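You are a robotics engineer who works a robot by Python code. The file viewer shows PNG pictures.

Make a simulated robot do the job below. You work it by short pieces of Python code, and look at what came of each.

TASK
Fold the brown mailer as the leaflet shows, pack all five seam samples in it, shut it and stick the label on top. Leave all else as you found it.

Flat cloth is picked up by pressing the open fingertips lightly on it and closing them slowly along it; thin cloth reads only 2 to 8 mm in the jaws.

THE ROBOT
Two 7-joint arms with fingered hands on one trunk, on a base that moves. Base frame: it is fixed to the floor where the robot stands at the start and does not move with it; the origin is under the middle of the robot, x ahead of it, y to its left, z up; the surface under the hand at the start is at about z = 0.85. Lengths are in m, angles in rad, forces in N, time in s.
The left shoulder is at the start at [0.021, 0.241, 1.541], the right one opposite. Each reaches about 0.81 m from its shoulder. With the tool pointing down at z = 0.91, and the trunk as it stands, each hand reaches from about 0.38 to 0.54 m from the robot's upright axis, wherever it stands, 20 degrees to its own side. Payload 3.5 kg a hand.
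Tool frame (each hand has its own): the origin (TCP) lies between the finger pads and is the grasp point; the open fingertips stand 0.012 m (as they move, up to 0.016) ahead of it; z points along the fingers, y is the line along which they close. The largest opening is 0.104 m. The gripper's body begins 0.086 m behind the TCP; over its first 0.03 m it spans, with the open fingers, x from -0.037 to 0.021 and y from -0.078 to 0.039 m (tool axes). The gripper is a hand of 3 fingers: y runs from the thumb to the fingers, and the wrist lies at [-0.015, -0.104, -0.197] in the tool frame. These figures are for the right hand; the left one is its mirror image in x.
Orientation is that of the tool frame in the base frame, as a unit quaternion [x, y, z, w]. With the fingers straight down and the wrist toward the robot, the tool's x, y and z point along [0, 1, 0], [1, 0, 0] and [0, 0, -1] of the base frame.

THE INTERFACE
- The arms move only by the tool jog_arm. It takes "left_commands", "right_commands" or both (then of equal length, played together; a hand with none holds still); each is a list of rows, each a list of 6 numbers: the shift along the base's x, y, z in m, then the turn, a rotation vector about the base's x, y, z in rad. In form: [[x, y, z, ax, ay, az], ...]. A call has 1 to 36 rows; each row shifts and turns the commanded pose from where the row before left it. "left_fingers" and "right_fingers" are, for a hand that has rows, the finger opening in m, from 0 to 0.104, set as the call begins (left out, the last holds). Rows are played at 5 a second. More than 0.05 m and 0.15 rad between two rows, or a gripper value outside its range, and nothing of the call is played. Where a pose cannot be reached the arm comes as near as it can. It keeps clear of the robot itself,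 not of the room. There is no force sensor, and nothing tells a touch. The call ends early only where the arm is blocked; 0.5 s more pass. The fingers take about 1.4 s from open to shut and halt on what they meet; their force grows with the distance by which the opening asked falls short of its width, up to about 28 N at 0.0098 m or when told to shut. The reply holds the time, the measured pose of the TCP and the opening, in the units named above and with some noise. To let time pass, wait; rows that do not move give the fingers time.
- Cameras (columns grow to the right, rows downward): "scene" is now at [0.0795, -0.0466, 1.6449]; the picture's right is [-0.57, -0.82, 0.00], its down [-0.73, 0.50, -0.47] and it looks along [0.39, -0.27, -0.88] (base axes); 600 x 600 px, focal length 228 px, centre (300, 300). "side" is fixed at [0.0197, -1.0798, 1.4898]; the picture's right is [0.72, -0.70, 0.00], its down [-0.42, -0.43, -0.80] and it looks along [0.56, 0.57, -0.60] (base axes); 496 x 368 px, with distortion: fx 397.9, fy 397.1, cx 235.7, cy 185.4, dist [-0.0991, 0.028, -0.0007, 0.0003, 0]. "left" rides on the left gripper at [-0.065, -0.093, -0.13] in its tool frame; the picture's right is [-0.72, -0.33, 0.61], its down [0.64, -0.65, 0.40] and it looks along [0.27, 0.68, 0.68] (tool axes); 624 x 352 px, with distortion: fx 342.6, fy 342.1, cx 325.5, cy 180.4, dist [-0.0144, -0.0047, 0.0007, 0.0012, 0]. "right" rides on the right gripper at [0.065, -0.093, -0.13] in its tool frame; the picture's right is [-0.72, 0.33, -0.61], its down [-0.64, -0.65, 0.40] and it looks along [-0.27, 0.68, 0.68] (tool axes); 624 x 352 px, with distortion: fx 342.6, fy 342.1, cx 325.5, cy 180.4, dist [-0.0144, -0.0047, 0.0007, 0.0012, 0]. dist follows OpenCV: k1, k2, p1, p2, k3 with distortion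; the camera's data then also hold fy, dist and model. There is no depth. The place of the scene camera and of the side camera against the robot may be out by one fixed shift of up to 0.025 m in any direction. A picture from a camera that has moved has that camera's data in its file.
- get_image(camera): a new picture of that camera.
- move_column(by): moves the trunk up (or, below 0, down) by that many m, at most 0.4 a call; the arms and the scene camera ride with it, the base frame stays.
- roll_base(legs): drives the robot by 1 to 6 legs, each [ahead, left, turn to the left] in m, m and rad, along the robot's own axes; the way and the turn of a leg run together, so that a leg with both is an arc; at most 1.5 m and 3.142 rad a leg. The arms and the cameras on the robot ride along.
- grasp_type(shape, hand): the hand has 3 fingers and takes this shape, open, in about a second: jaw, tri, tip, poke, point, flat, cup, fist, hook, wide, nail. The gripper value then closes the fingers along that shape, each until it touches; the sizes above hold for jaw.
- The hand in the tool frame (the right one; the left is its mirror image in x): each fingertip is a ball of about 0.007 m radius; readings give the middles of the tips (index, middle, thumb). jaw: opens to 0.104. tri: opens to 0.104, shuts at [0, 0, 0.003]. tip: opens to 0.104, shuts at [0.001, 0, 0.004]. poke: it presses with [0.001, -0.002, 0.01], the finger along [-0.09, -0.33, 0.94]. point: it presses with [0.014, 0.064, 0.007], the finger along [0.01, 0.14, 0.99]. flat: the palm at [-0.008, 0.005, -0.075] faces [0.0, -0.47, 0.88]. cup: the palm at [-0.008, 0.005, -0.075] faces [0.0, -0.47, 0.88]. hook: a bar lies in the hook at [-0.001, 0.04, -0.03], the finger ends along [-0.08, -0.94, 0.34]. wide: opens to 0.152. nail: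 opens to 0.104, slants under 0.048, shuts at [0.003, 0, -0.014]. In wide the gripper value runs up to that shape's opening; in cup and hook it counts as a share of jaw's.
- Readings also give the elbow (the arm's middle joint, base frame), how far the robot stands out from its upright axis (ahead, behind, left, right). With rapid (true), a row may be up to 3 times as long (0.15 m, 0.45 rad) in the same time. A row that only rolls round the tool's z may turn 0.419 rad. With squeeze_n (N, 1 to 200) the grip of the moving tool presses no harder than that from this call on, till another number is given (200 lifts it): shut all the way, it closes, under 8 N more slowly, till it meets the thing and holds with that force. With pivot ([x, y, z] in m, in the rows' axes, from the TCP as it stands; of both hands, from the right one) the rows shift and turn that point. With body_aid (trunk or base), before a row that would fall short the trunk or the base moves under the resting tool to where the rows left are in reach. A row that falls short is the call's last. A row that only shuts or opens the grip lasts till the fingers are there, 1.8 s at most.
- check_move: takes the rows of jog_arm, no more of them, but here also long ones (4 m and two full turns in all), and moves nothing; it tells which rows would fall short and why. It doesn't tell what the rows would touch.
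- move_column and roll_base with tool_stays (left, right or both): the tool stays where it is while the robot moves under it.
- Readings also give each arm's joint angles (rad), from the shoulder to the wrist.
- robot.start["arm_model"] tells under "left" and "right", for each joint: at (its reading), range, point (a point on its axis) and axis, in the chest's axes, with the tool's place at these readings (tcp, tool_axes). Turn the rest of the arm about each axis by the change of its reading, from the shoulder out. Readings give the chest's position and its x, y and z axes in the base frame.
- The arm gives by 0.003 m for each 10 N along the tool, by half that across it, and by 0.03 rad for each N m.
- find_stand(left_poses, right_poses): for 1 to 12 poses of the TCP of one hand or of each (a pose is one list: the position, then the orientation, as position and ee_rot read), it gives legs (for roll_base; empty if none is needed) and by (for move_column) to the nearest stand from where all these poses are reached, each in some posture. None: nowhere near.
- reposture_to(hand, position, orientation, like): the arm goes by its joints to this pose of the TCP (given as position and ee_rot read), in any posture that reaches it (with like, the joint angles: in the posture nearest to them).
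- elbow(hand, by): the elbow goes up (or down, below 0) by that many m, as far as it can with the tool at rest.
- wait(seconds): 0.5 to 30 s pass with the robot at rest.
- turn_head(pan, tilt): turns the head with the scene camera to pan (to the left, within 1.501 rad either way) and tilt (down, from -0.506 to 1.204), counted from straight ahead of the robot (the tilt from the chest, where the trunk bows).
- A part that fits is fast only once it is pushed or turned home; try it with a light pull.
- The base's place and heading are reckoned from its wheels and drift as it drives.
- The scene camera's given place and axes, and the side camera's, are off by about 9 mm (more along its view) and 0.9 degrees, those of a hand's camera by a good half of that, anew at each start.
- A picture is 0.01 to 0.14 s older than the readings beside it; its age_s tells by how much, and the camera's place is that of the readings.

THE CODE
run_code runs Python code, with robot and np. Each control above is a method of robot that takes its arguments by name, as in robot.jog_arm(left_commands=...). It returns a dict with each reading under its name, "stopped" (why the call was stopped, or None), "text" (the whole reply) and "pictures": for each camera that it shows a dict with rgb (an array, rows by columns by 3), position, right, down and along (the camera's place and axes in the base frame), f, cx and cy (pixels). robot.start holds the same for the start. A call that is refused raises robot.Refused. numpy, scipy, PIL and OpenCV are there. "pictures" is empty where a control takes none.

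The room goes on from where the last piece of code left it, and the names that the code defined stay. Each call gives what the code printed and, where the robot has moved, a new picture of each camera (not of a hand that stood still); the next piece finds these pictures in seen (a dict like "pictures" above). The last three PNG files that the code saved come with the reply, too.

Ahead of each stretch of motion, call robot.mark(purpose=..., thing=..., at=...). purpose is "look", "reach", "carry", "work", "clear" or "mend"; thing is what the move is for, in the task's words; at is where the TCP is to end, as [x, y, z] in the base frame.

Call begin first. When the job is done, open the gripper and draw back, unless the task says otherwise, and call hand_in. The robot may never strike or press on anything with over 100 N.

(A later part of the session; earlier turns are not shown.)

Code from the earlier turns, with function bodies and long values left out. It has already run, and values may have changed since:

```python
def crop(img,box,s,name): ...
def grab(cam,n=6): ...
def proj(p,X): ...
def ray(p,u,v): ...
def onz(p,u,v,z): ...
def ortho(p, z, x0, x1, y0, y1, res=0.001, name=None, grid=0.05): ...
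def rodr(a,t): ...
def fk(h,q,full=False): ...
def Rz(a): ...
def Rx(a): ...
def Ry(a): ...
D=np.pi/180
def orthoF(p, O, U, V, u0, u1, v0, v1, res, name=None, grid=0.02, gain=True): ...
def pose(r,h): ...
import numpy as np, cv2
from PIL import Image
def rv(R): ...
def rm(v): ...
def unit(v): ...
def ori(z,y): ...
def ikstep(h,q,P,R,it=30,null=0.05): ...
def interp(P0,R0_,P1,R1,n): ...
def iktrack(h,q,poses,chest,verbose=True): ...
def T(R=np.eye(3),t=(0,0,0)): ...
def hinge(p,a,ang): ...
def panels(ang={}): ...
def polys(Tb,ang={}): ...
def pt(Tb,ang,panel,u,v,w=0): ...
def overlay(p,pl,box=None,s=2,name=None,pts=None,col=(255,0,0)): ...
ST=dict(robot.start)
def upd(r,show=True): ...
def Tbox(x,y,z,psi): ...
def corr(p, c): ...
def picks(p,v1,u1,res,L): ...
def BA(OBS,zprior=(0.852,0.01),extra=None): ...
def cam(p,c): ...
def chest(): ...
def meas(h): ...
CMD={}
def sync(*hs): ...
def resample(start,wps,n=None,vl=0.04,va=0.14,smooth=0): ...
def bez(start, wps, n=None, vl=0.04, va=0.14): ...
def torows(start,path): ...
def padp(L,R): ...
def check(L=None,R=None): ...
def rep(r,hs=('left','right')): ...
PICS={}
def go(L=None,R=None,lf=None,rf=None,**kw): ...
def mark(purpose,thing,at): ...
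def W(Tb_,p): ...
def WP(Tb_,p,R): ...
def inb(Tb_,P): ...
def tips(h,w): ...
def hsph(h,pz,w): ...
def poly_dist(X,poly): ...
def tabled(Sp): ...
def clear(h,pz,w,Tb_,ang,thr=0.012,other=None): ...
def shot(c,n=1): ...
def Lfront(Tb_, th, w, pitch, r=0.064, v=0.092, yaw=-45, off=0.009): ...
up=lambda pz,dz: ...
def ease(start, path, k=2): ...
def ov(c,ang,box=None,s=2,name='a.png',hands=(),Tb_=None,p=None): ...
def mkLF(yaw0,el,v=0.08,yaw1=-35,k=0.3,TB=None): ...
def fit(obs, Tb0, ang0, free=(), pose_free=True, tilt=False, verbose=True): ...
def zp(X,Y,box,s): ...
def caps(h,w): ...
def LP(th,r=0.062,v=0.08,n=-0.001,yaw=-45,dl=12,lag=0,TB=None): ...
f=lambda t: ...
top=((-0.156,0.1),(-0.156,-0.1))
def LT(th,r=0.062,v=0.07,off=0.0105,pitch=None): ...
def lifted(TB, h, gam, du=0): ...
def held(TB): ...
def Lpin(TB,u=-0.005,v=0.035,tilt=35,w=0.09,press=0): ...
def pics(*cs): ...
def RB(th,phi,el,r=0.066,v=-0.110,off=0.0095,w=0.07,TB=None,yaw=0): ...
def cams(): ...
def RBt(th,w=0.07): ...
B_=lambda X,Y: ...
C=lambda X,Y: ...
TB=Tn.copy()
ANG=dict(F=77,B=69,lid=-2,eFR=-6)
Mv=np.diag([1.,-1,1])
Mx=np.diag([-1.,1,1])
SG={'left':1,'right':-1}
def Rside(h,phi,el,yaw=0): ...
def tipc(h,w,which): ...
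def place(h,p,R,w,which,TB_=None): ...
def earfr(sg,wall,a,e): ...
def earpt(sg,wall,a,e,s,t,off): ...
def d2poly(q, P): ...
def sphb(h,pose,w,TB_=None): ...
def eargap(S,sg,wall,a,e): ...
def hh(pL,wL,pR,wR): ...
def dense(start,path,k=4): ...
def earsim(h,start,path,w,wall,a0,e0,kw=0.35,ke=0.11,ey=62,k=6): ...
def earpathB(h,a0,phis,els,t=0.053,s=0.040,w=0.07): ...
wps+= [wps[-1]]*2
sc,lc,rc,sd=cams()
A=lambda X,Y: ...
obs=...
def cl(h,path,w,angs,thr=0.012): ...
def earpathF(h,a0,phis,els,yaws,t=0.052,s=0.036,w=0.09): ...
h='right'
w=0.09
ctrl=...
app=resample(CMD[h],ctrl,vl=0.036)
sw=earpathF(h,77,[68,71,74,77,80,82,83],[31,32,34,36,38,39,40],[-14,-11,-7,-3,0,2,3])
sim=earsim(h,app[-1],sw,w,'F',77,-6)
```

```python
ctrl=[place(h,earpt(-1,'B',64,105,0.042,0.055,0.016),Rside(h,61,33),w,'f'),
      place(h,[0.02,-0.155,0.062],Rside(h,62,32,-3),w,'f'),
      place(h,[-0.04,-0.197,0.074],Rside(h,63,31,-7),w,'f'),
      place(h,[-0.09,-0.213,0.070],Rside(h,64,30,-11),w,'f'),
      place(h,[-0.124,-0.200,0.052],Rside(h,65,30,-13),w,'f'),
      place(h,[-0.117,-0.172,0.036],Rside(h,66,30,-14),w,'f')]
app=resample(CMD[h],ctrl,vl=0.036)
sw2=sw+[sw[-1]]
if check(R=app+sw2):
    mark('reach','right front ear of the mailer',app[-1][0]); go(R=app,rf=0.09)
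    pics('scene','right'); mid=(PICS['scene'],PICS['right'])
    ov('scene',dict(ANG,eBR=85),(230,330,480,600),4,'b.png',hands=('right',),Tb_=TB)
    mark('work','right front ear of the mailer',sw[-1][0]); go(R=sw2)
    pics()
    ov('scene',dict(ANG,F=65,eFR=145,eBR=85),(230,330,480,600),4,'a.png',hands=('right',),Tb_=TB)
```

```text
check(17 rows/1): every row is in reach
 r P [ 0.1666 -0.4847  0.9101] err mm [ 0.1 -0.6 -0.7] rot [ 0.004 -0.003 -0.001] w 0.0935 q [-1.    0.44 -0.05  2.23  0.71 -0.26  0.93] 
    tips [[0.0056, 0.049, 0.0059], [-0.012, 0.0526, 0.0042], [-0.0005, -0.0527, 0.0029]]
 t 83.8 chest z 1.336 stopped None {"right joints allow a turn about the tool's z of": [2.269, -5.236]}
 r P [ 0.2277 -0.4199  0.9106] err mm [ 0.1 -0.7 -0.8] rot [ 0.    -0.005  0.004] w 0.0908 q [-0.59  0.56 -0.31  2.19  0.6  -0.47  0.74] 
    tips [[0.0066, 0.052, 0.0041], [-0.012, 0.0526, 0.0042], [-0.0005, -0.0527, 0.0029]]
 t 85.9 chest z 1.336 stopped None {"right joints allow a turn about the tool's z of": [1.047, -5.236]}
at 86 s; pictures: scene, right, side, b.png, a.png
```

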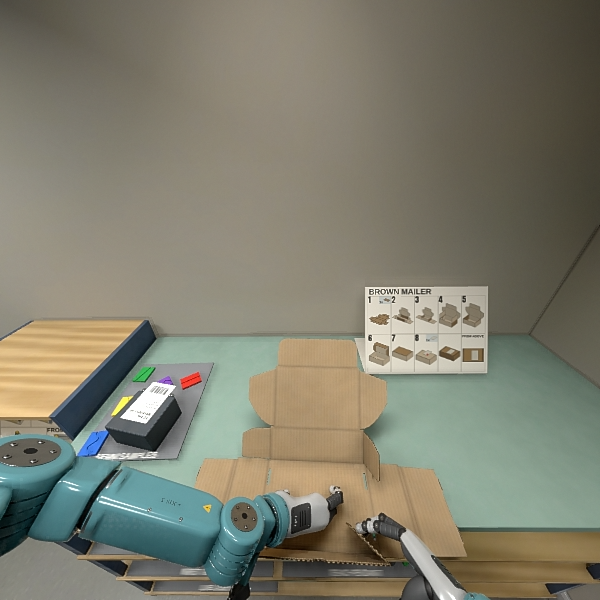

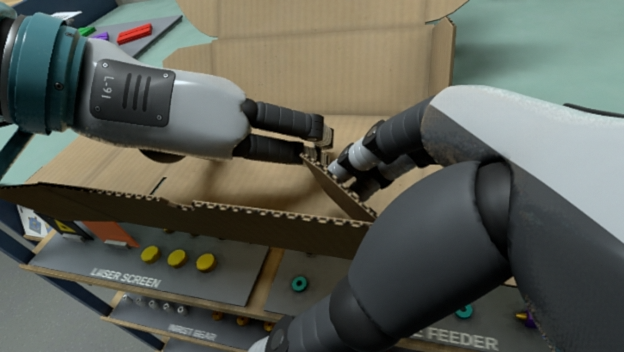

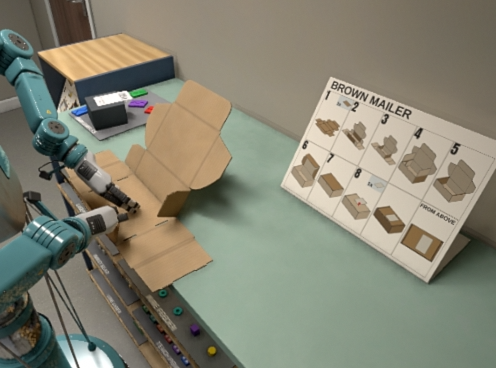

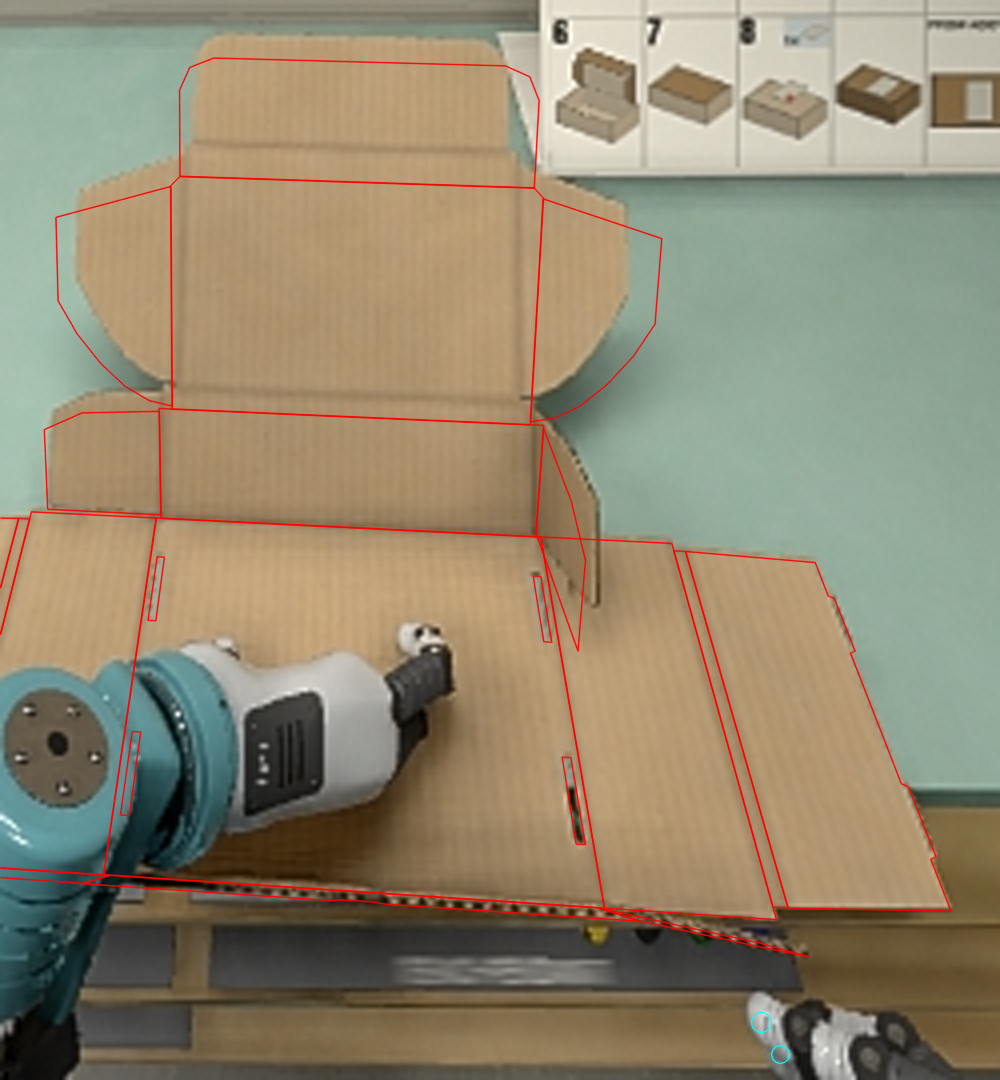

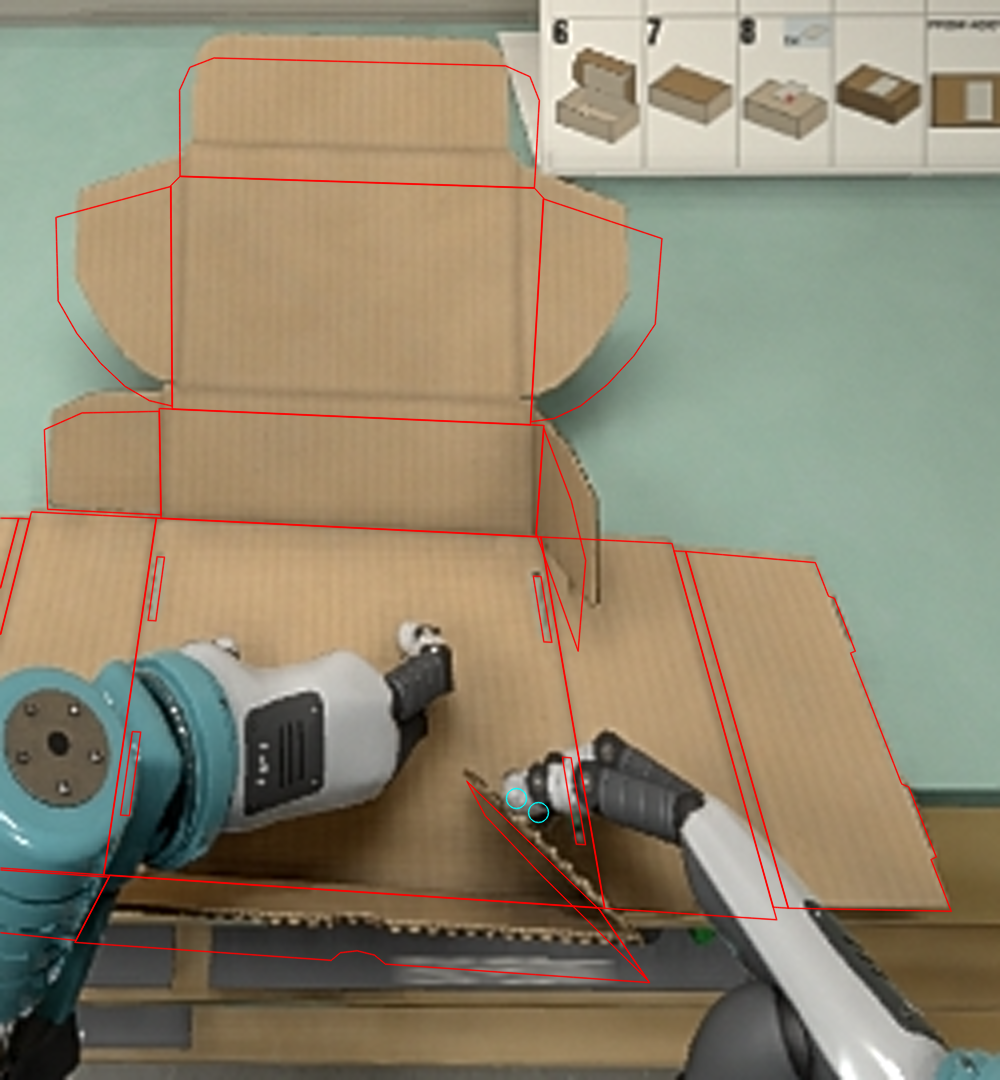

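```python
sc,lc,rc,sd=cams()
A=lambda X,Y: zp(X,Y,(230,330),4)
crop(PICS['side']['rgb'],(90,60,250,240),6,'b.png')
obs=[(sc,A(598,604),'eBR',(0.08,-0.1885)),(sc,A(598,498),'eBR',(0.1375,-0.1885)),(sc,A(163,390),'B',(0.156,0.1165)),(sc,A(193,144),'lid',(0.3075,0.103)),(sc,A(80,190),'dL',(0.279,0.1775)),(sc,A(627,205),'dR',(0.279,-0.1775)),
(sc,A(467,772),'eFR',(-0.1375,-0.1885)),(sc,A(640,940),'F',(-0.156,-0.1165)),(sc,A(350,922),'F',(-0.145,0)),
(rc,(301,154),'eFR',(-0.1375,-0.1885)),(rc,(378,218),'eFR',(-0.154,-0.1165)),(rc,(194,201),'F',(-0.156,-0.011)),(rc,(456,25),'eBR',(0.1375,-0.1885)),(rc,(451,84),'eBR',(0.08,-0.1885))]
Tn,an=fit(obs,TB,dict(ANG,B=56,eBR=75,F=70,eFR=140),free=('B','eBR','lid','F','eFR'),pose_free=False)
ov('right',an,(0,0,624,352),2,'a.png',hands=('right',),Tb_=TB)
ov('side',an,(90,60,250,240),6,'c.png',hands=('right',),Tb_=TB)
```

```text
pos [ 0.3447 -0.3529  0.8525] yaw -7.3 tilt [0. 0. 1.] {'B': 46.7, 'eBR': 75.1, 'lid': 9.5, 'F': 71.8, 'eFR': 145.5} res [ 2.   5.   2.3  0.3  1.1  0.9  6.2  2.1  1.6  4.  12.4  8.  13.3 12.3]
at 86 s; pictures: b.png, a.png, c.png
```

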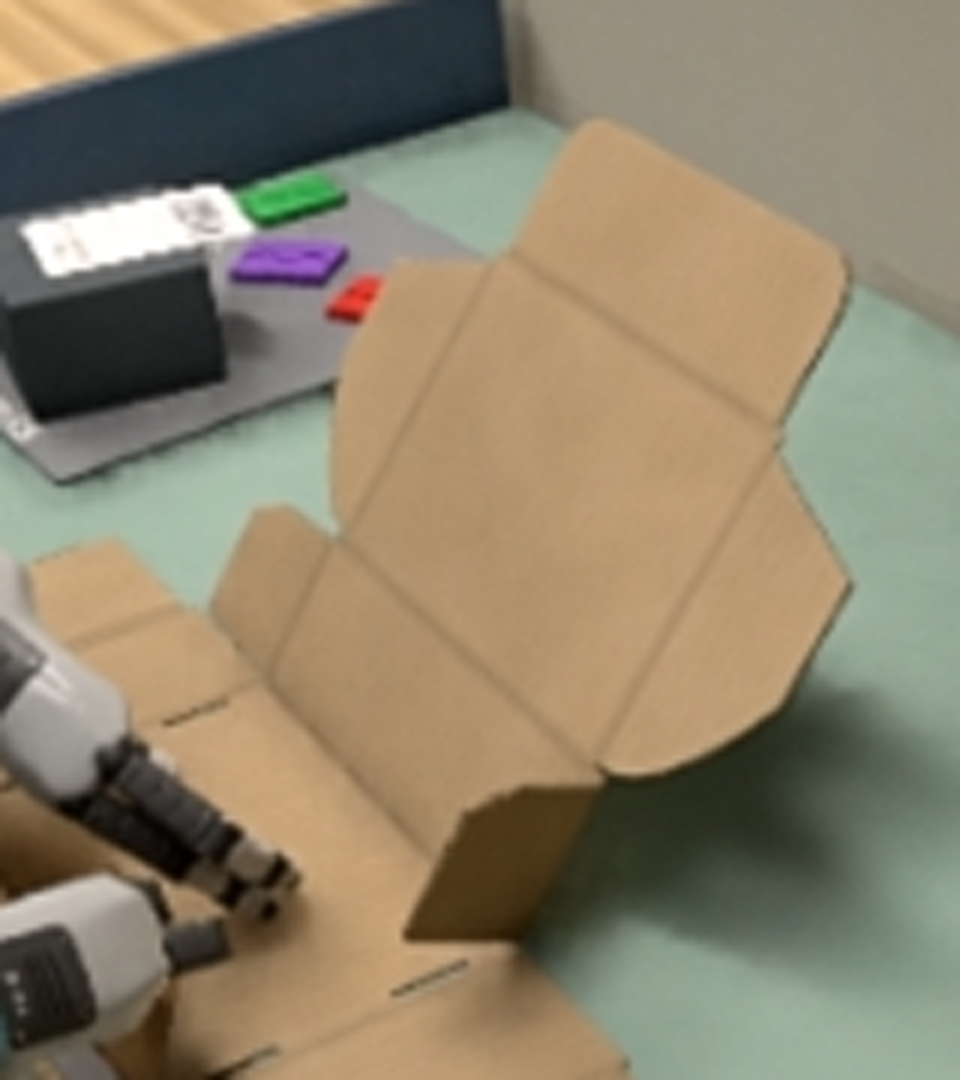

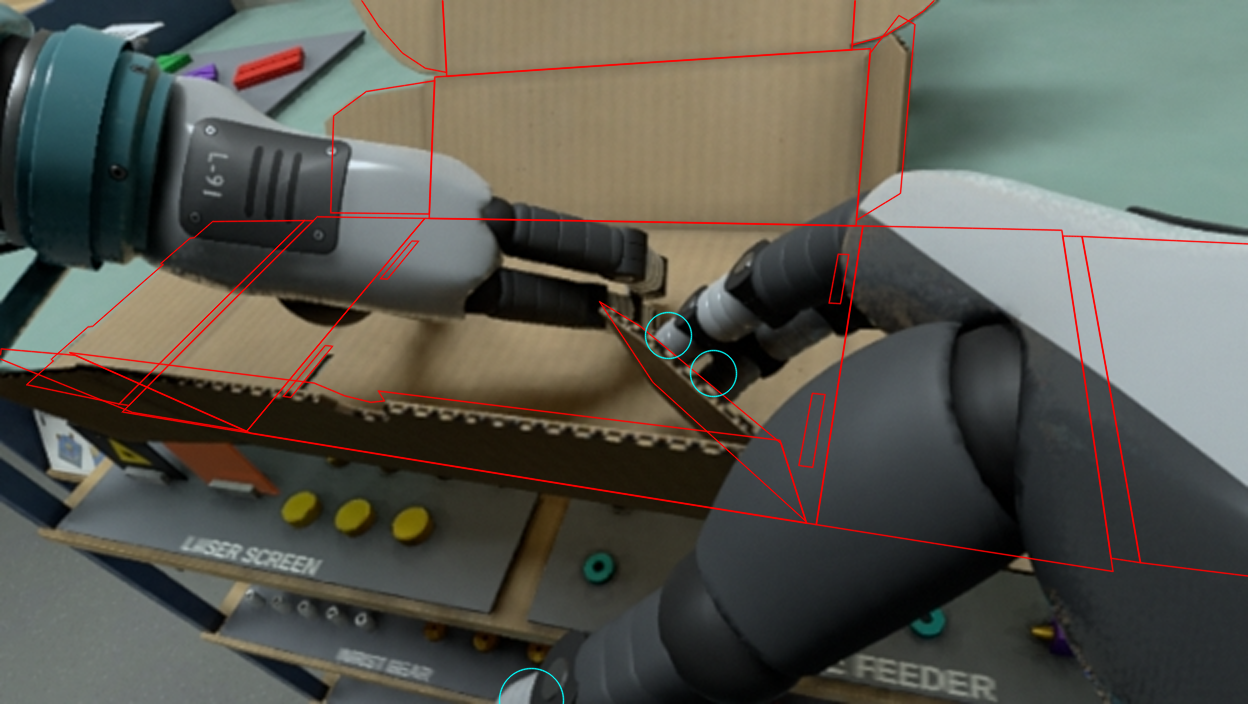

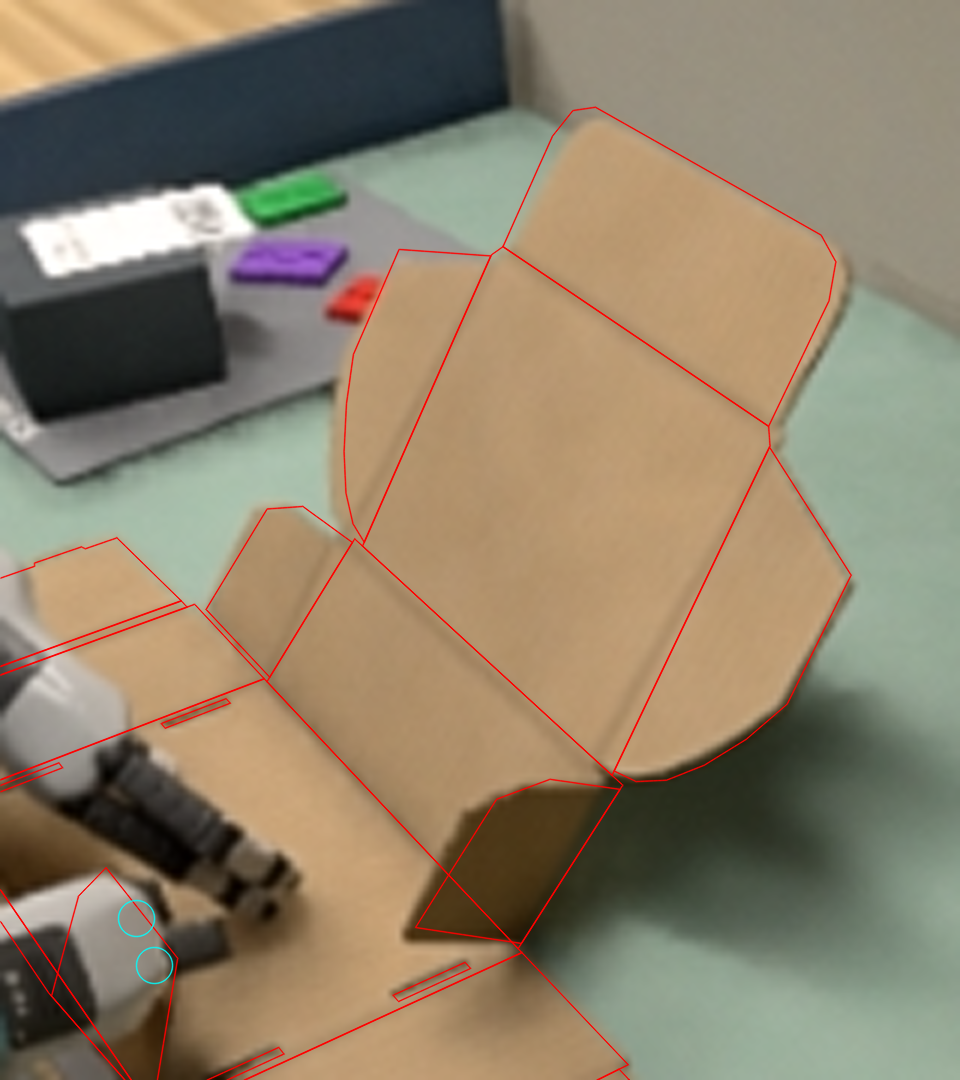

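```python
C=lambda X,Y: zp(X,Y,(90,60),6)
obs=[(sc,A(598,604),'eBR',(0.08,-0.1885)),(sc,A(598,498),'eBR',(0.1375,-0.1885)),(sc,A(163,390),'B',(0.156,0.1165)),(sc,A(193,144),'lid',(0.3075,0.103)),(sc,A(80,190),'dL',(0.279,0.1775)),(sc,A(627,205),'dR',(0.279,-0.1775)),
(sd,C(405,938),'eBR',(0.08,-0.1885)),(sd,C(463,812),'eBR',(0.1375,-0.1885)),(sd,C(525,787),'eBR',(0.1505,-0.1645)),(sd,C(606,775),'B',(0.156,-0.1165)),(sd,C(332,535),'B',(0.156,0.1165)),(sd,C(852,582),'dR',(0.279,-0.1775)),(sd,C(778,428),'lid',(0.3075,-0.103))]
Tn,an=fit(obs,TB,dict(ANG,B=56,eBR=75,F=70,eFR=140),free=('B','eBR','lid'),pose_free=False)
obs=[(sc,A(467,772),'eFR',(-0.1375,-0.1885)),(sc,A(640,940),'F',(-0.156,-0.1165)),(sc,A(350,922),'F',(-0.145,0)),(rc,(301,154),'eFR',(-0.1375,-0.1885)),(rc,(194,203),'F',(-0.156,-0.011)),(rc,(340,222),'F',top)]
Tn,an=fit(obs,TB,dict(an,F=70,eFR=140),free=('F','eFR'),pose_free=False)
crop(PICS['scene']['rgb'],(320,500,420,590),10,'b.png')
ov('scene',an,(320,500,420,590),10,'a.png',hands=('right',),Tb_=TB)
print(top)
```

```text
pos [ 0.3447 -0.3529  0.8525] yaw -7.3 tilt [0. 0. 1.] {'B': 52.9, 'eBR': 76.2, 'lid': -1.6} res [2.1 0.5 0.9 0.5 1.5 0.9 0.8 1.3 0.5 0.8 1.3 1.3 0.3]
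pos [ 0.3447 -0.3529  0.8525] yaw -7.3 tilt [0. 0. 1.] {'F': 70.0, 'eFR': 144.4} res [7.1 4.4 2.5 3.8 7.9 2.8]
((-0.156, 0.1), (-0.156, -0.1))
at 86 s; pictures: b.png, a.png
```

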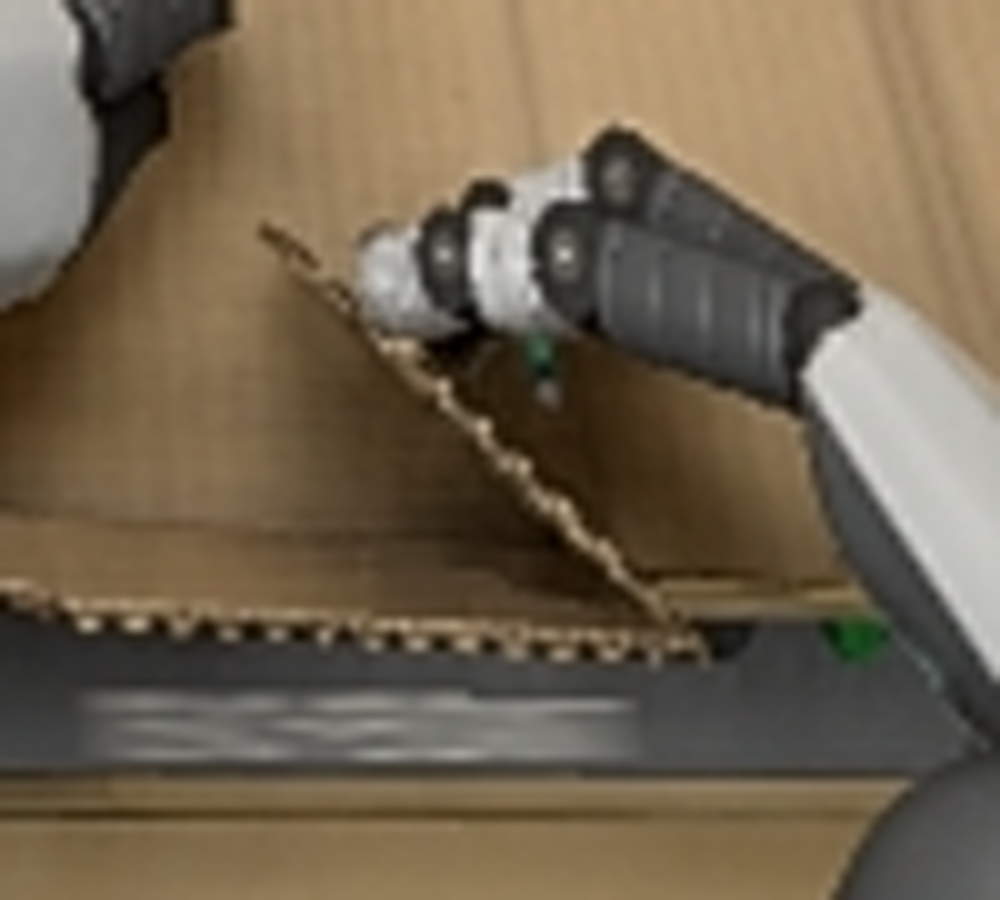

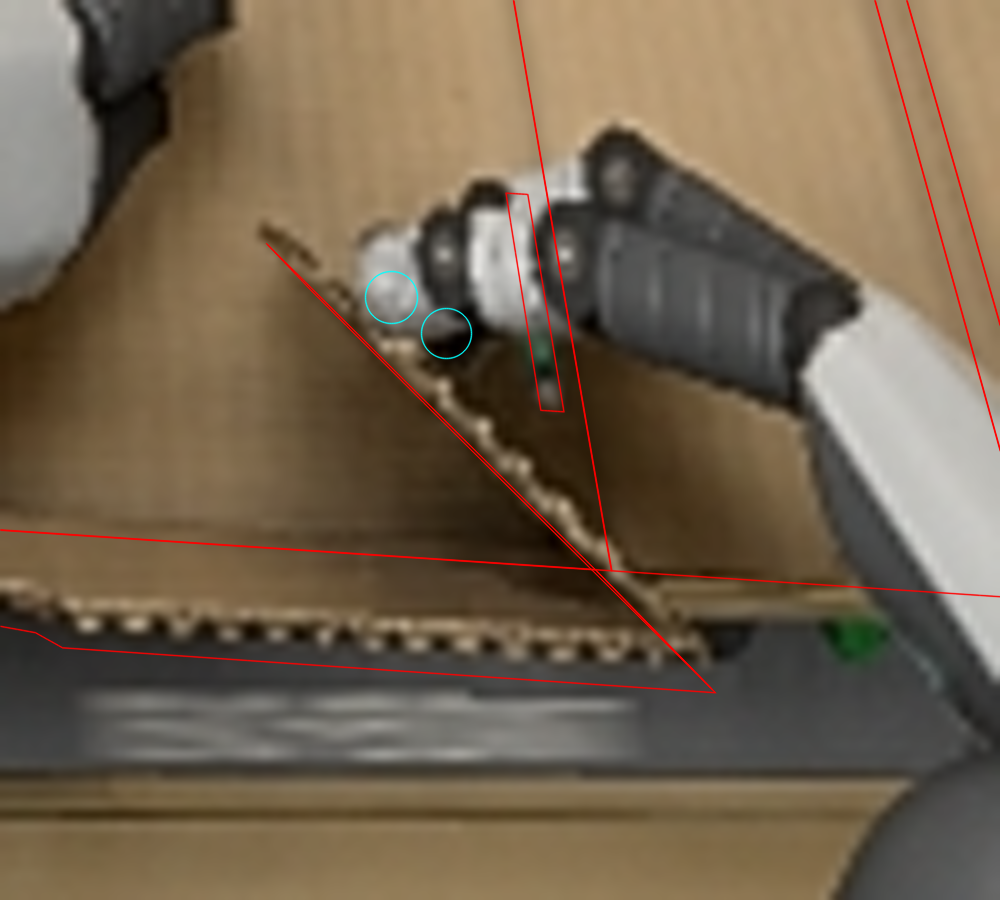

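```python
r=robot.wait(seconds=4); upd(r,False); print(r['text'][:300])
ANG=dict(F=75,B=53,lid=-2,eBR=76,eFR=78)
def Pin(h,u,v,tilt,w=0.09,press=0,TB_=None):
    P,R=Lpin(np.eye(4),u=u,v=v*SG[h],tilt=tilt,w=w,press=press)
    if h=='right': P=Mv@P; R=Mv@R@Mx
    return WP(TB if TB_ is None else TB_,P,R)
print(Pin('left',-0.004,0.022,35)[0],CMD['left'][0],meas('left')[0])
RP=Pin('right',0.003,-0.035,14)
print(inb(TB,RP[0]),clear('right',RP,0.09,TB,dict(ANG,F=92,B=92,lid=0,eBR=92,eFR=92),0.03))
# right: off the ear, over the ears, down on the floor
h='right'
def rotint(Ra,Rb,f): return rm(f*rv(Rb@Ra.T))@Ra
R_a=CMD['right'][1]; tp=tipc('right',0.09,'f')
def viaf(p,R,h='right',w=0.09,which='f'): return (W(TB,np.array(p))-R@tipc(h,w,which),R)
ctrlR=[viaf(earpt(-1,'F',76,108,0.042,0.055,0.016),rotint(R_a,RP[1],0.04)),
       viaf([-0.03,-0.145,0.075],rotint(R_a,RP[1],0.16)),
       viaf([-0.02,-0.13,0.125],rotint(R_a,RP[1],0.36)),
       viaf([-0.01,-0.06,0.145],rotint(R_a,RP[1],0.62)),
       (RP[0]+[0,0,0.105],rotint(R_a,RP[1],0.88)),
       (RP[0]+[0,0,0.05],RP[1]),(RP[0]+[0,0,0.008],RP[1])]
pathR=resample(CMD['right'],ctrlR,vl=0.04,va=0.14)
print(len(pathR))
for i,pz in enumerate(pathR): print(i,inb(TB,pz[0]).round(3),clear('right',pz,0.09,TB,ANG,0.015))
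_=iktrack('right',ST['right_joint angles'],pathR,chest())
```

```text
clock: 89.9
left_position: [0.3494, -0.3368, 0.8629]
left_ee_rot: [0.952, -0.034, 0.303, 0.032]
left_width: 0.0886
left_shape: jaw
left_fingertips: [[-0.0038, 0.0527, 0.0033], [0.0116, 0.0528, 0.004], [0.0053, -0.0511, 0.003]]
left_joint angles: [1.028, 0.431, -2.018, 1.81, -0.227, -0.66, 0.607]
lef
[ 0.34393417 -0.330954    0.86460107] [ 0.35165894 -0.33314554  0.85760107] [ 0.3494 -0.3368  0.8629]
[ 0.00506416 -0.03455585  0.01162819] {'base': '0(y51,z3)', 'eBR': '17(y-52,z-16)', 'eFR': '17(y-52,z-16)', 'sR': '25(y-52,z2)', 'table': '2(y51,z3)'}
16
0 [-0.087 -0.113  0.062] {'eFR': '-7(y59,z-16)'}
1 [-0.082 -0.137  0.07 ] {'eFR': '-6(y54,z-6)'}
2 [-0.08  -0.156  0.079] {'eFR': '2(y51,z3)'}
3 [-0.075 -0.156  0.095] {'eFR': '12(y51,z3)'}
4 [-0.069 -0.156  0.11 ] {}
5 [-0.064 -0.152  0.122] {}
6 [-0.057 -0.137  0.127] {}
7 [-0.051 -0.123  0.132] {}
8 [-0.044 -0.108  0.137] {}
9 [-0.034 -0.092  0.136] {}
10 [-0.022 -0.074  0.13 ] {}
11 [-0.01  -0.056  0.124] {}
12 [ 0.003 -0.038  0.118] {}
13 [ 0.005 -0.035  0.09 ] {}
14 [ 0.005 -0.035  0.058] {}
15 [ 0.005 -0.035  0.02 ] {'base': '8(y51,z3)', 'table': '10(y51,z3)'}
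r [-0.53  0.71 -0.29  2.17  0.74 -0.43  0.7 ] err 0.000 0.00 elb [-0.07 -0.43 -0.22] wr [ 0.16 -0.29 -0.29]
r [-0.51  0.88 -0.31  2.17  0.86 -0.36  0.61] err 0.000 0.00 elb [-0.05 -0.47 -0.19] wr [ 0.17 -0.32 -0.28]
r [-0.48  1.04 -0.33  2.18  0.98 -0.28  0.5 ] err 0.000 0.00 elb [-0.03 -0.5  -0.16] wr [ 0.17 -0.34 -0.26]
r [-0.43  1.1  -0.34  2.22  1.01 -0.32  0.42] err 0.000 0.00 elb [-0.02 -0.5  -0.14] wr [ 0.19 -0.34 -0.24]
r [-0.37  1.14 -0.35  2.26  1.06 -0.37  0.33] err 0.000 0.00 elb [-0.   -0.51 -0.13] wr [ 0.2  -0.34 -0.22]
r [-0.3   1.15 -0.36  2.29  1.1  -0.45  0.22] err 0.000 0.00 elb [ 0.01 -0.51 -0.13] wr [ 0.21 -0.33 -0.2 ]
r [-0.19  1.08 -0.4   2.3   1.08 -0.58  0.13] err 0.000 0.00 elb [ 0.02 -0.5  -0.15] wr [ 0.22 -0.32 -0.19]
r [-0.08  1.01 -0.44  2.31  1.05 -0.71  0.05] err 0.000 0.00 elb [ 0.03 -0.49 -0.17] wr [ 0.24 -0.3  -0.18]
r [ 0.02  0.94 -0.49  2.31  1.02 -0.82 -0.02] err 0.000 0.00 elb [ 0.05 -0.48 -0.19] wr [ 0.25 -0.28 -0.17]
r [ 0.13  0.87 -0.57  2.28  0.99 -0.92 -0.11] err 0.000 0.00 elb [ 0.07 -0.46 -0.2 ] wr [ 0.26 -0.26 -0.17]
r [ 0.24  0.78 -0.65  2.23  0.95 -0.99 -0.2 ] err 0.000 0.00 elb [ 0.1  -0.44 -0.21] wr [ 0.28 -0.23 -0.17]
r [ 0.33  0.71 -0.72  2.17  0.92 -1.05 -0.3 ] err 0.000 0.00 elb [ 0.12 -0.42 -0.22] wr [ 0.29 -0.21 -0.17]
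r [ 0.41  0.63 -0.8   2.11  0.89 -1.09 -0.39] err 0.000 0.00 elb [ 0.14 -0.4  -0.23] wr [ 0.31 -0.19 -0.17]
r [ 0.42  0.61 -0.86  2.04  0.86 -1.06 -0.53] err 0.000 0.00 elb [ 0.14 -0.4  -0.23] wr [ 0.31 -0.18 -0.19]
r [ 0.41  0.59 -0.92  1.96  0.83 -1.01 -0.67] err 0.000 0.00 elb [ 0.14 -0.39 -0.23] wr [ 0.31 -0.17 -0.22]
r [ 0.37  0.56 -0.93  1.84  0.82 -0.92 -0.75] err 0.000 0.00 elb [ 0.13 -0.38 -0.24] wr [ 0.31 -0.17 -0.26]
at 90 s; pictures: scene, side
```

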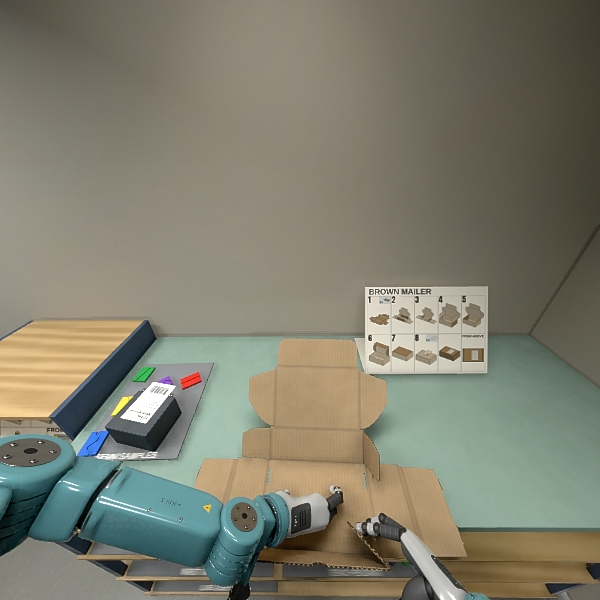

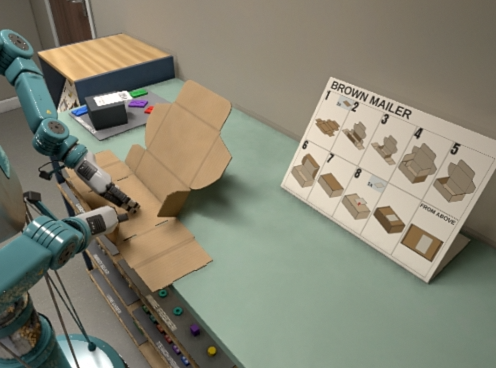

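```python
old=PICS['scene']; olds=PICS['side']; pics()
crop(PICS['scene']['rgb'],(320,500,420,590),10,'b.png')
d=np.abs(PICS['scene']['rgb'].astype(int)-old['rgb']).sum(2).clip(0,255).astype(np.uint8)
d2=np.abs(PICS['side']['rgb'].astype(int)-olds['rgb']).sum(2).clip(0,255).astype(np.uint8)
a=cv2.resize(d[320:600,180:480],None,fx=3,fy=3); b=cv2.resize(d2[40:320,40:300],None,fx=3,fy=3)
Image.fromarray(np.hstack([a,b])).save('a.png')
ov('right',dict(ANG,F=68,eFR=140),(0,0,624,352),2,'c.png',hands=('right',),Tb_=TB)
```

```text
at 90 s; pictures: b.png, a.png, c.png
```

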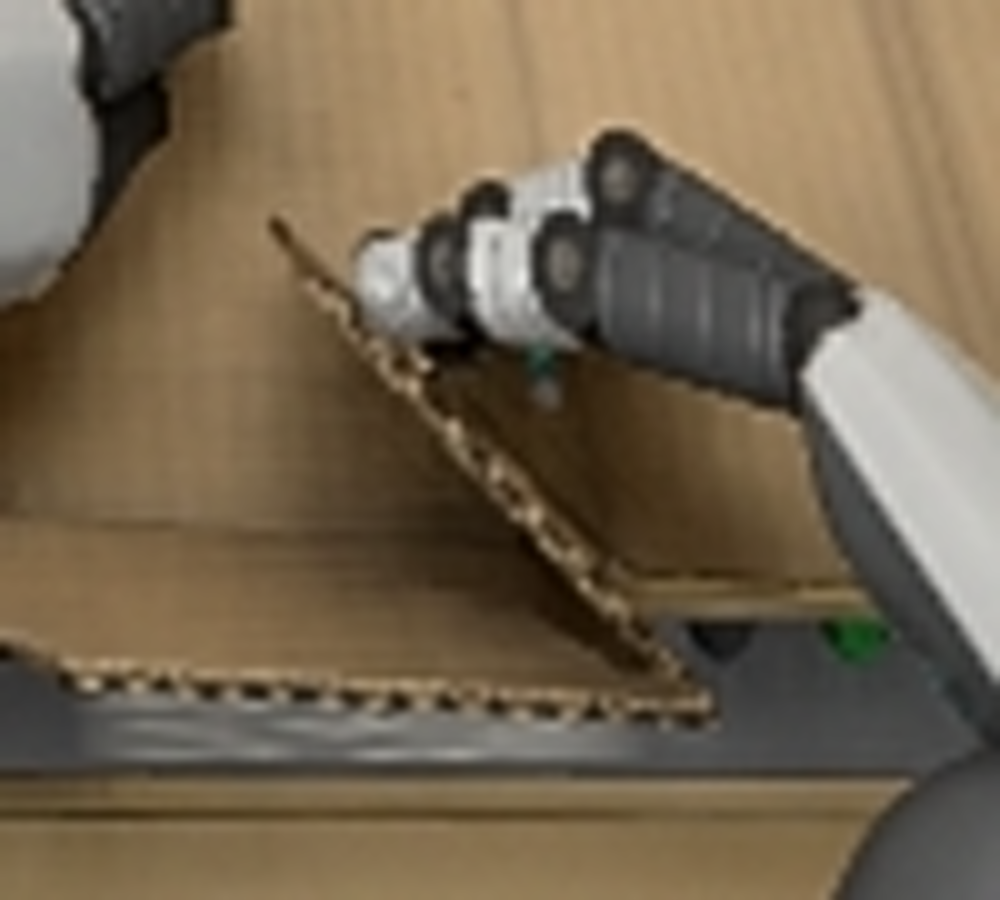

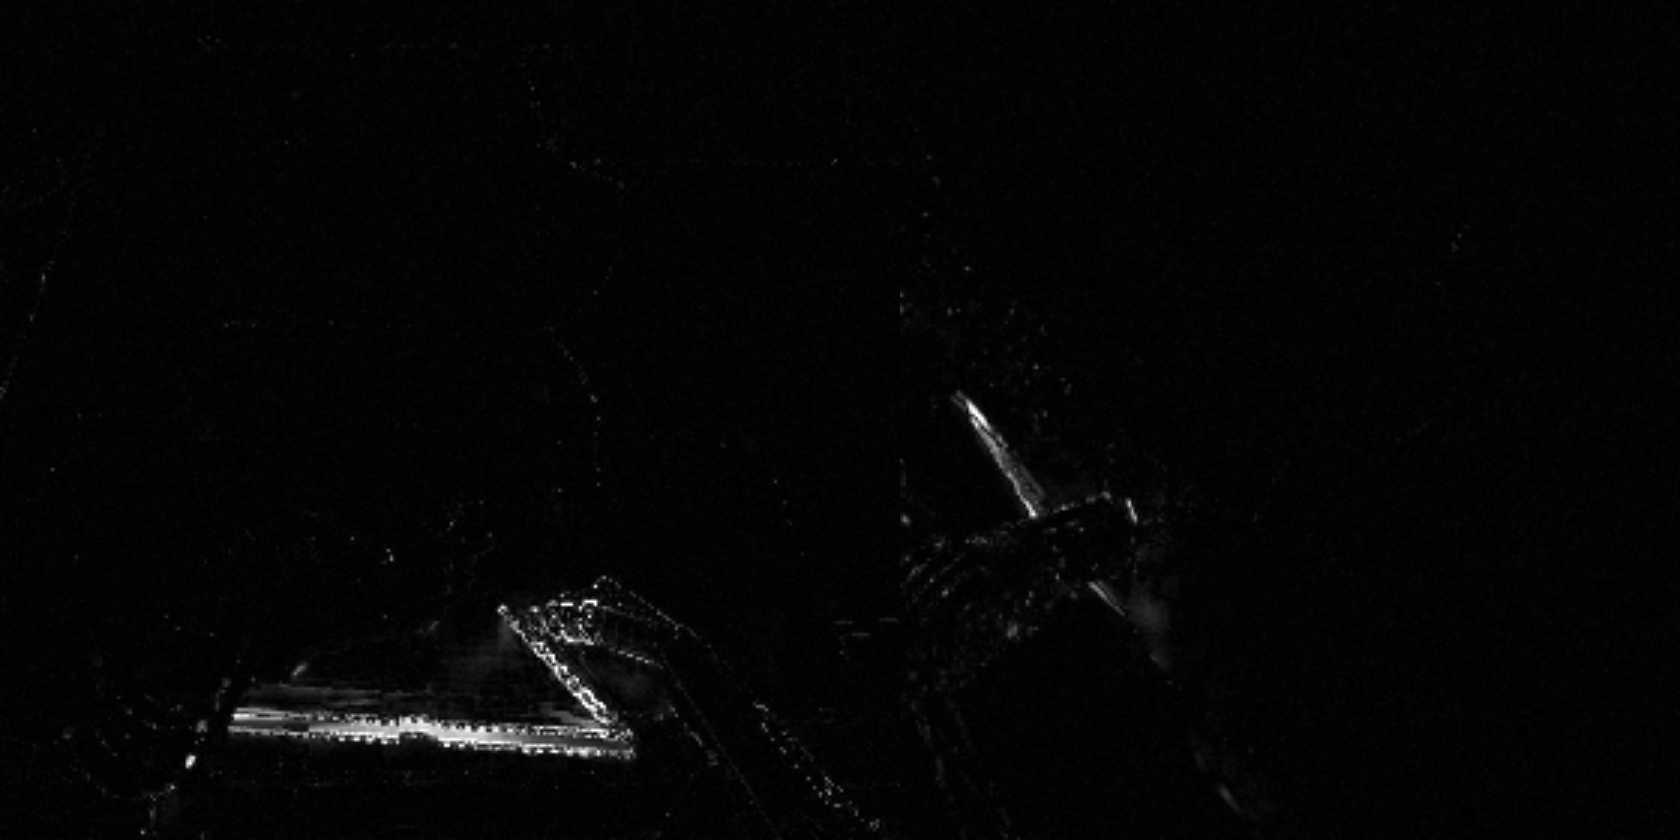

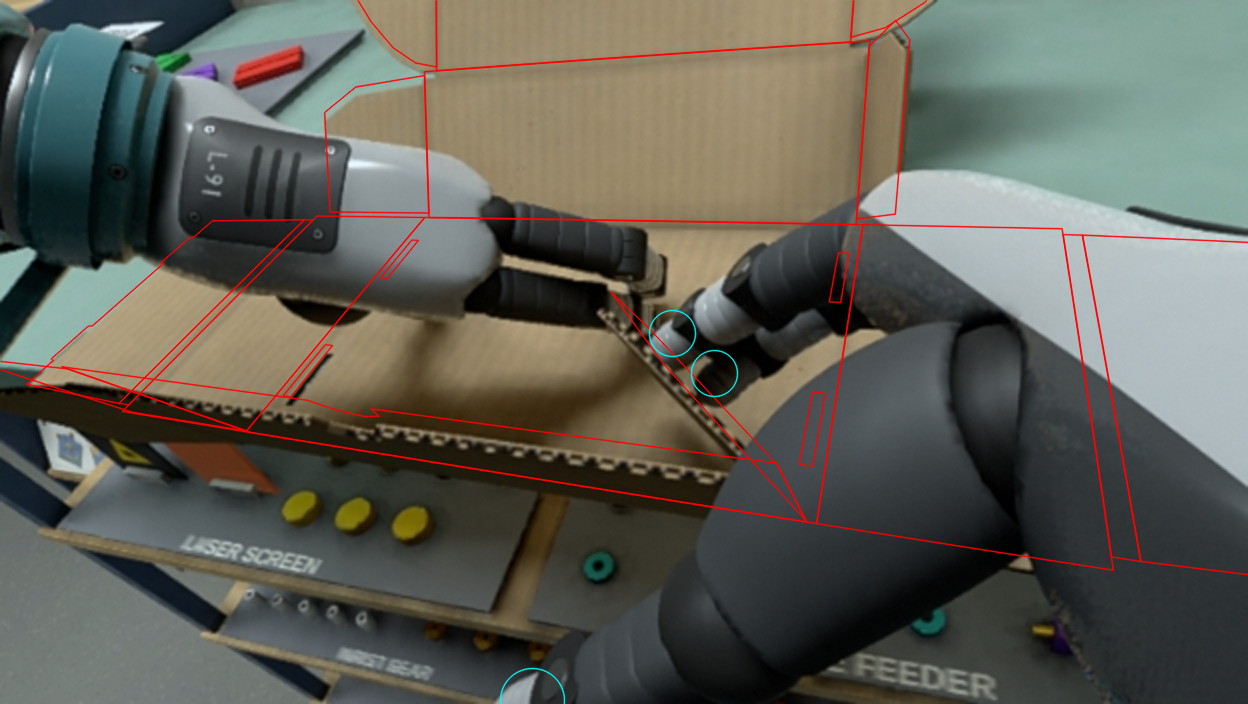

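```python
ANG=dict(F=72,B=53,lid=-2,eBR=76,eFR=78)
h='left';w=0.09
La=CMD['left'][1]; Lb=Rside('left',55,22)
print('rot',np.linalg.norm(rv(Lb@La.T))/D)
vL=lambda p,R: viaf(p,R,'left',0.09,'f')
ctrlL=[(CMD['left'][0]+[0,0,0.03],La),
       (CMD['left'][0]+[0.012,0.01,0.085],rotint(La,Lb,0.08)),
       vL([0.01,0.06,0.135],rotint(La,Lb,0.27)),
       vL([0.03,0.14,0.13],rotint(La,Lb,0.52)),
       vL([0.07,0.205,0.095],rotint(La,Lb,0.78)),
       vL([0.115,0.218,0.055],rotint(La,Lb,0.95)),
       vL(earpt(1,'B',53,0,0.060,0.075,0.022),Lb),
       vL(earpt(1,'B',53,0,0.060,0.045,0.020),Lb),
       vL(earpt(1,'B',53,0,0.060,0.016,0.017),Lb)]
pathL=resample(CMD['left'],ctrlL,vl=0.04,va=0.14)
print(len(pathL))
nL=len(pathL)
PL=[CMD['left']]*1+pathL
PR=pathR+[(RP[0]+[0,0,0.0],RP[1]),(RP[0]-[0,0,0.0065],RP[1])]
n=max(len(PL),len(PR)); PL+=[PL[-1]]*(n-len(PL)); PR+=[PR[-1]]*(n-len(PR))
for i in range(n): print(i,inb(TB,PL[i][0]).round(3),clear('left',PL[i],0.09,TB,ANG,0.015),'hh %.3f'%hh(PL[i],0.09,PR[i],0.09))
_=iktrack('left',ST['left_joint angles'],PL,chest())
check(L=PL,R=PR)
```

```text
rot 157.0584408458876
22
0 [0.004 0.02  0.005] {'base': '-6(y51,z3)', 'F': '1(y-89,z-138)', 'eFL': '5(y-89,z-138)', 'table': '-4(y51,z3)'} hh 0.057
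1 [0.006 0.022 0.044] {} hh 0.077
2 [0.013 0.029 0.078] {} hh 0.104
3 [0.009 0.044 0.096] {} hh 0.115
4 [-0.001  0.062  0.106] {} hh 0.127
5 [-0.011  0.08   0.115] {} hh 0.138
6 [-0.021  0.099  0.124] {} hh 0.140
7 [-0.021  0.111  0.125] {} hh 0.139
8 [-0.02   0.123  0.125] {} hh 0.137
9 [-0.02   0.135  0.125] {} hh 0.134
10 [-0.019  0.147  0.125] {} hh 0.129
11 [-0.018  0.159  0.125] {} hh 0.124
12 [-0.011  0.167  0.122] {} hh 0.115
13 [-0.004  0.176  0.118] {} hh 0.124
14 [0.004 0.184 0.115] {} hh 0.140
15 [0.011 0.193 0.111] {} hh 0.161
16 [0.018 0.201 0.108] {} hh 0.169
17 [0.032 0.203 0.101] {} hh 0.166
18 [0.048 0.204 0.094] {} hh 0.161
19 [0.064 0.206 0.086] {} hh 0.159
20 [0.081 0.192 0.074] {'eBL': '13(y51,z3)'} hh 0.145
21 [0.09  0.159 0.067] {'eBL': '12(y54,z-6)'} hh 0.114
22 [0.087 0.119 0.069] {'eBL': '-7(y53,z-47)'} hh 0.082
l [ 0.91  0.47 -1.88  1.79 -0.15 -0.63  0.41] err 0.000 0.00 elb [ 0.24  0.35 -0.18] wr [ 0.26  0.1  -0.3 ]
l [ 0.89  0.53 -1.75  1.92  0.01 -0.7   0.24] err 0.000 0.00 elb [ 0.23  0.37 -0.18] wr [ 0.26  0.1  -0.26]
l [ 0.84  0.59 -1.58  2.01  0.18 -0.74  0.17] err 0.000 0.00 elb [ 0.22  0.38 -0.18] wr [ 0.27  0.11 -0.23]
l [ 0.74  0.65 -1.42  2.09  0.27 -0.78  0.14] err 0.000 0.00 elb [ 0.2   0.4  -0.19] wr [ 0.27  0.13 -0.21]
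l [ 0.62  0.72 -1.27  2.16  0.34 -0.79  0.14] err 0.000 0.00 elb [ 0.17  0.42 -0.19] wr [ 0.26  0.15 -0.2 ]
l [ 0.5   0.77 -1.13  2.22  0.4  -0.79  0.16] err 0.000 0.00 elb [ 0.14  0.43 -0.2 ] wr [ 0.26  0.18 -0.19]
l [ 0.39  0.83 -1.    2.27  0.47 -0.79  0.2 ] err 0.000 0.00 elb [ 0.12  0.45 -0.2 ] wr [ 0.25  0.2  -0.18]
l [ 0.3   0.84 -0.88  2.27  0.55 -0.77  0.23] err 0.000 0.00 elb [ 0.1   0.45 -0.2 ] wr [ 0.25  0.21 -0.19]
l [ 0.22  0.85 -0.78  2.26  0.62 -0.76  0.26] err 0.000 0.00 elb [ 0.09  0.45 -0.2 ] wr [ 0.25  0.23 -0.19]
l [ 0.15  0.86 -0.68  2.24  0.7  -0.74  0.3 ] err 0.000 0.00 elb [ 0.07  0.46 -0.2 ] wr [ 0.26  0.25 -0.19]
l [ 0.08  0.86 -0.59  2.23  0.77 -0.73  0.35] err 0.000 0.00 elb [ 0.06  0.46 -0.21] wr [ 0.26  0.26 -0.19]
l [ 0.02  0.87 -0.51  2.21  0.84 -0.72  0.39] err 0.000 0.00 elb [ 0.05  0.46 -0.21] wr [ 0.26  0.28 -0.2 ]
l [-0.01  0.84 -0.45  2.16  0.91 -0.72  0.43] err 0.000 0.00 elb [ 0.04  0.46 -0.21] wr [ 0.27  0.29 -0.2 ]
l [-0.03  0.82 -0.4   2.12  0.97 -0.72  0.48] err 0.000 0.00 elb [ 0.04  0.45 -0.21] wr [ 0.27  0.3  -0.21]
l [-0.05  0.79 -0.35  2.07  1.02 -0.73  0.53] err 0.000 0.00 elb [ 0.04  0.45 -0.22] wr [ 0.28  0.31 -0.22]
l [-0.06  0.77 -0.31  2.03  1.07 -0.75  0.59] err 0.000 0.00 elb [ 0.03  0.44 -0.22] wr [ 0.29  0.32 -0.22]
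l [-0.06  0.74 -0.27  1.98  1.11 -0.76  0.65] err 0.000 0.00 elb [ 0.03  0.44 -0.23] wr [ 0.29  0.33 -0.23]
l [-0.03  0.7  -0.27  1.91  1.12 -0.78  0.73] err 0.000 0.00 elb [ 0.04  0.43 -0.24] wr [ 0.3   0.33 -0.24]
l [ 0.    0.65 -0.26  1.84  1.13 -0.8   0.81] err 0.000 0.00 elb [ 0.05  0.42 -0.25] wr [ 0.31  0.33 -0.25]
l [ 0.04  0.6  -0.26  1.77  1.13 -0.81  0.89] err 0.000 0.00 elb [ 0.06  0.4  -0.25] wr [ 0.33  0.33 -0.26]
l [ 0.08  0.52 -0.28  1.69  1.08 -0.82  1.  ] err 0.000 0.00 elb [ 0.07  0.38 -0.26] wr [ 0.34  0.32 -0.27]
l [ 0.11  0.44 -0.32  1.66  0.97 -0.82  1.12] err 0.000 0.00 elb [ 0.08  0.36 -0.27] wr [ 0.35  0.28 -0.28]
l [ 0.11  0.36 -0.36  1.7   0.83 -0.83  1.21] err 0.000 0.00 elb [ 0.08  0.34 -0.28] wr [ 0.34  0.24 -0.28]
check(23 rows/1): every row is in reach
at 90 s; pictures: scene, side
```

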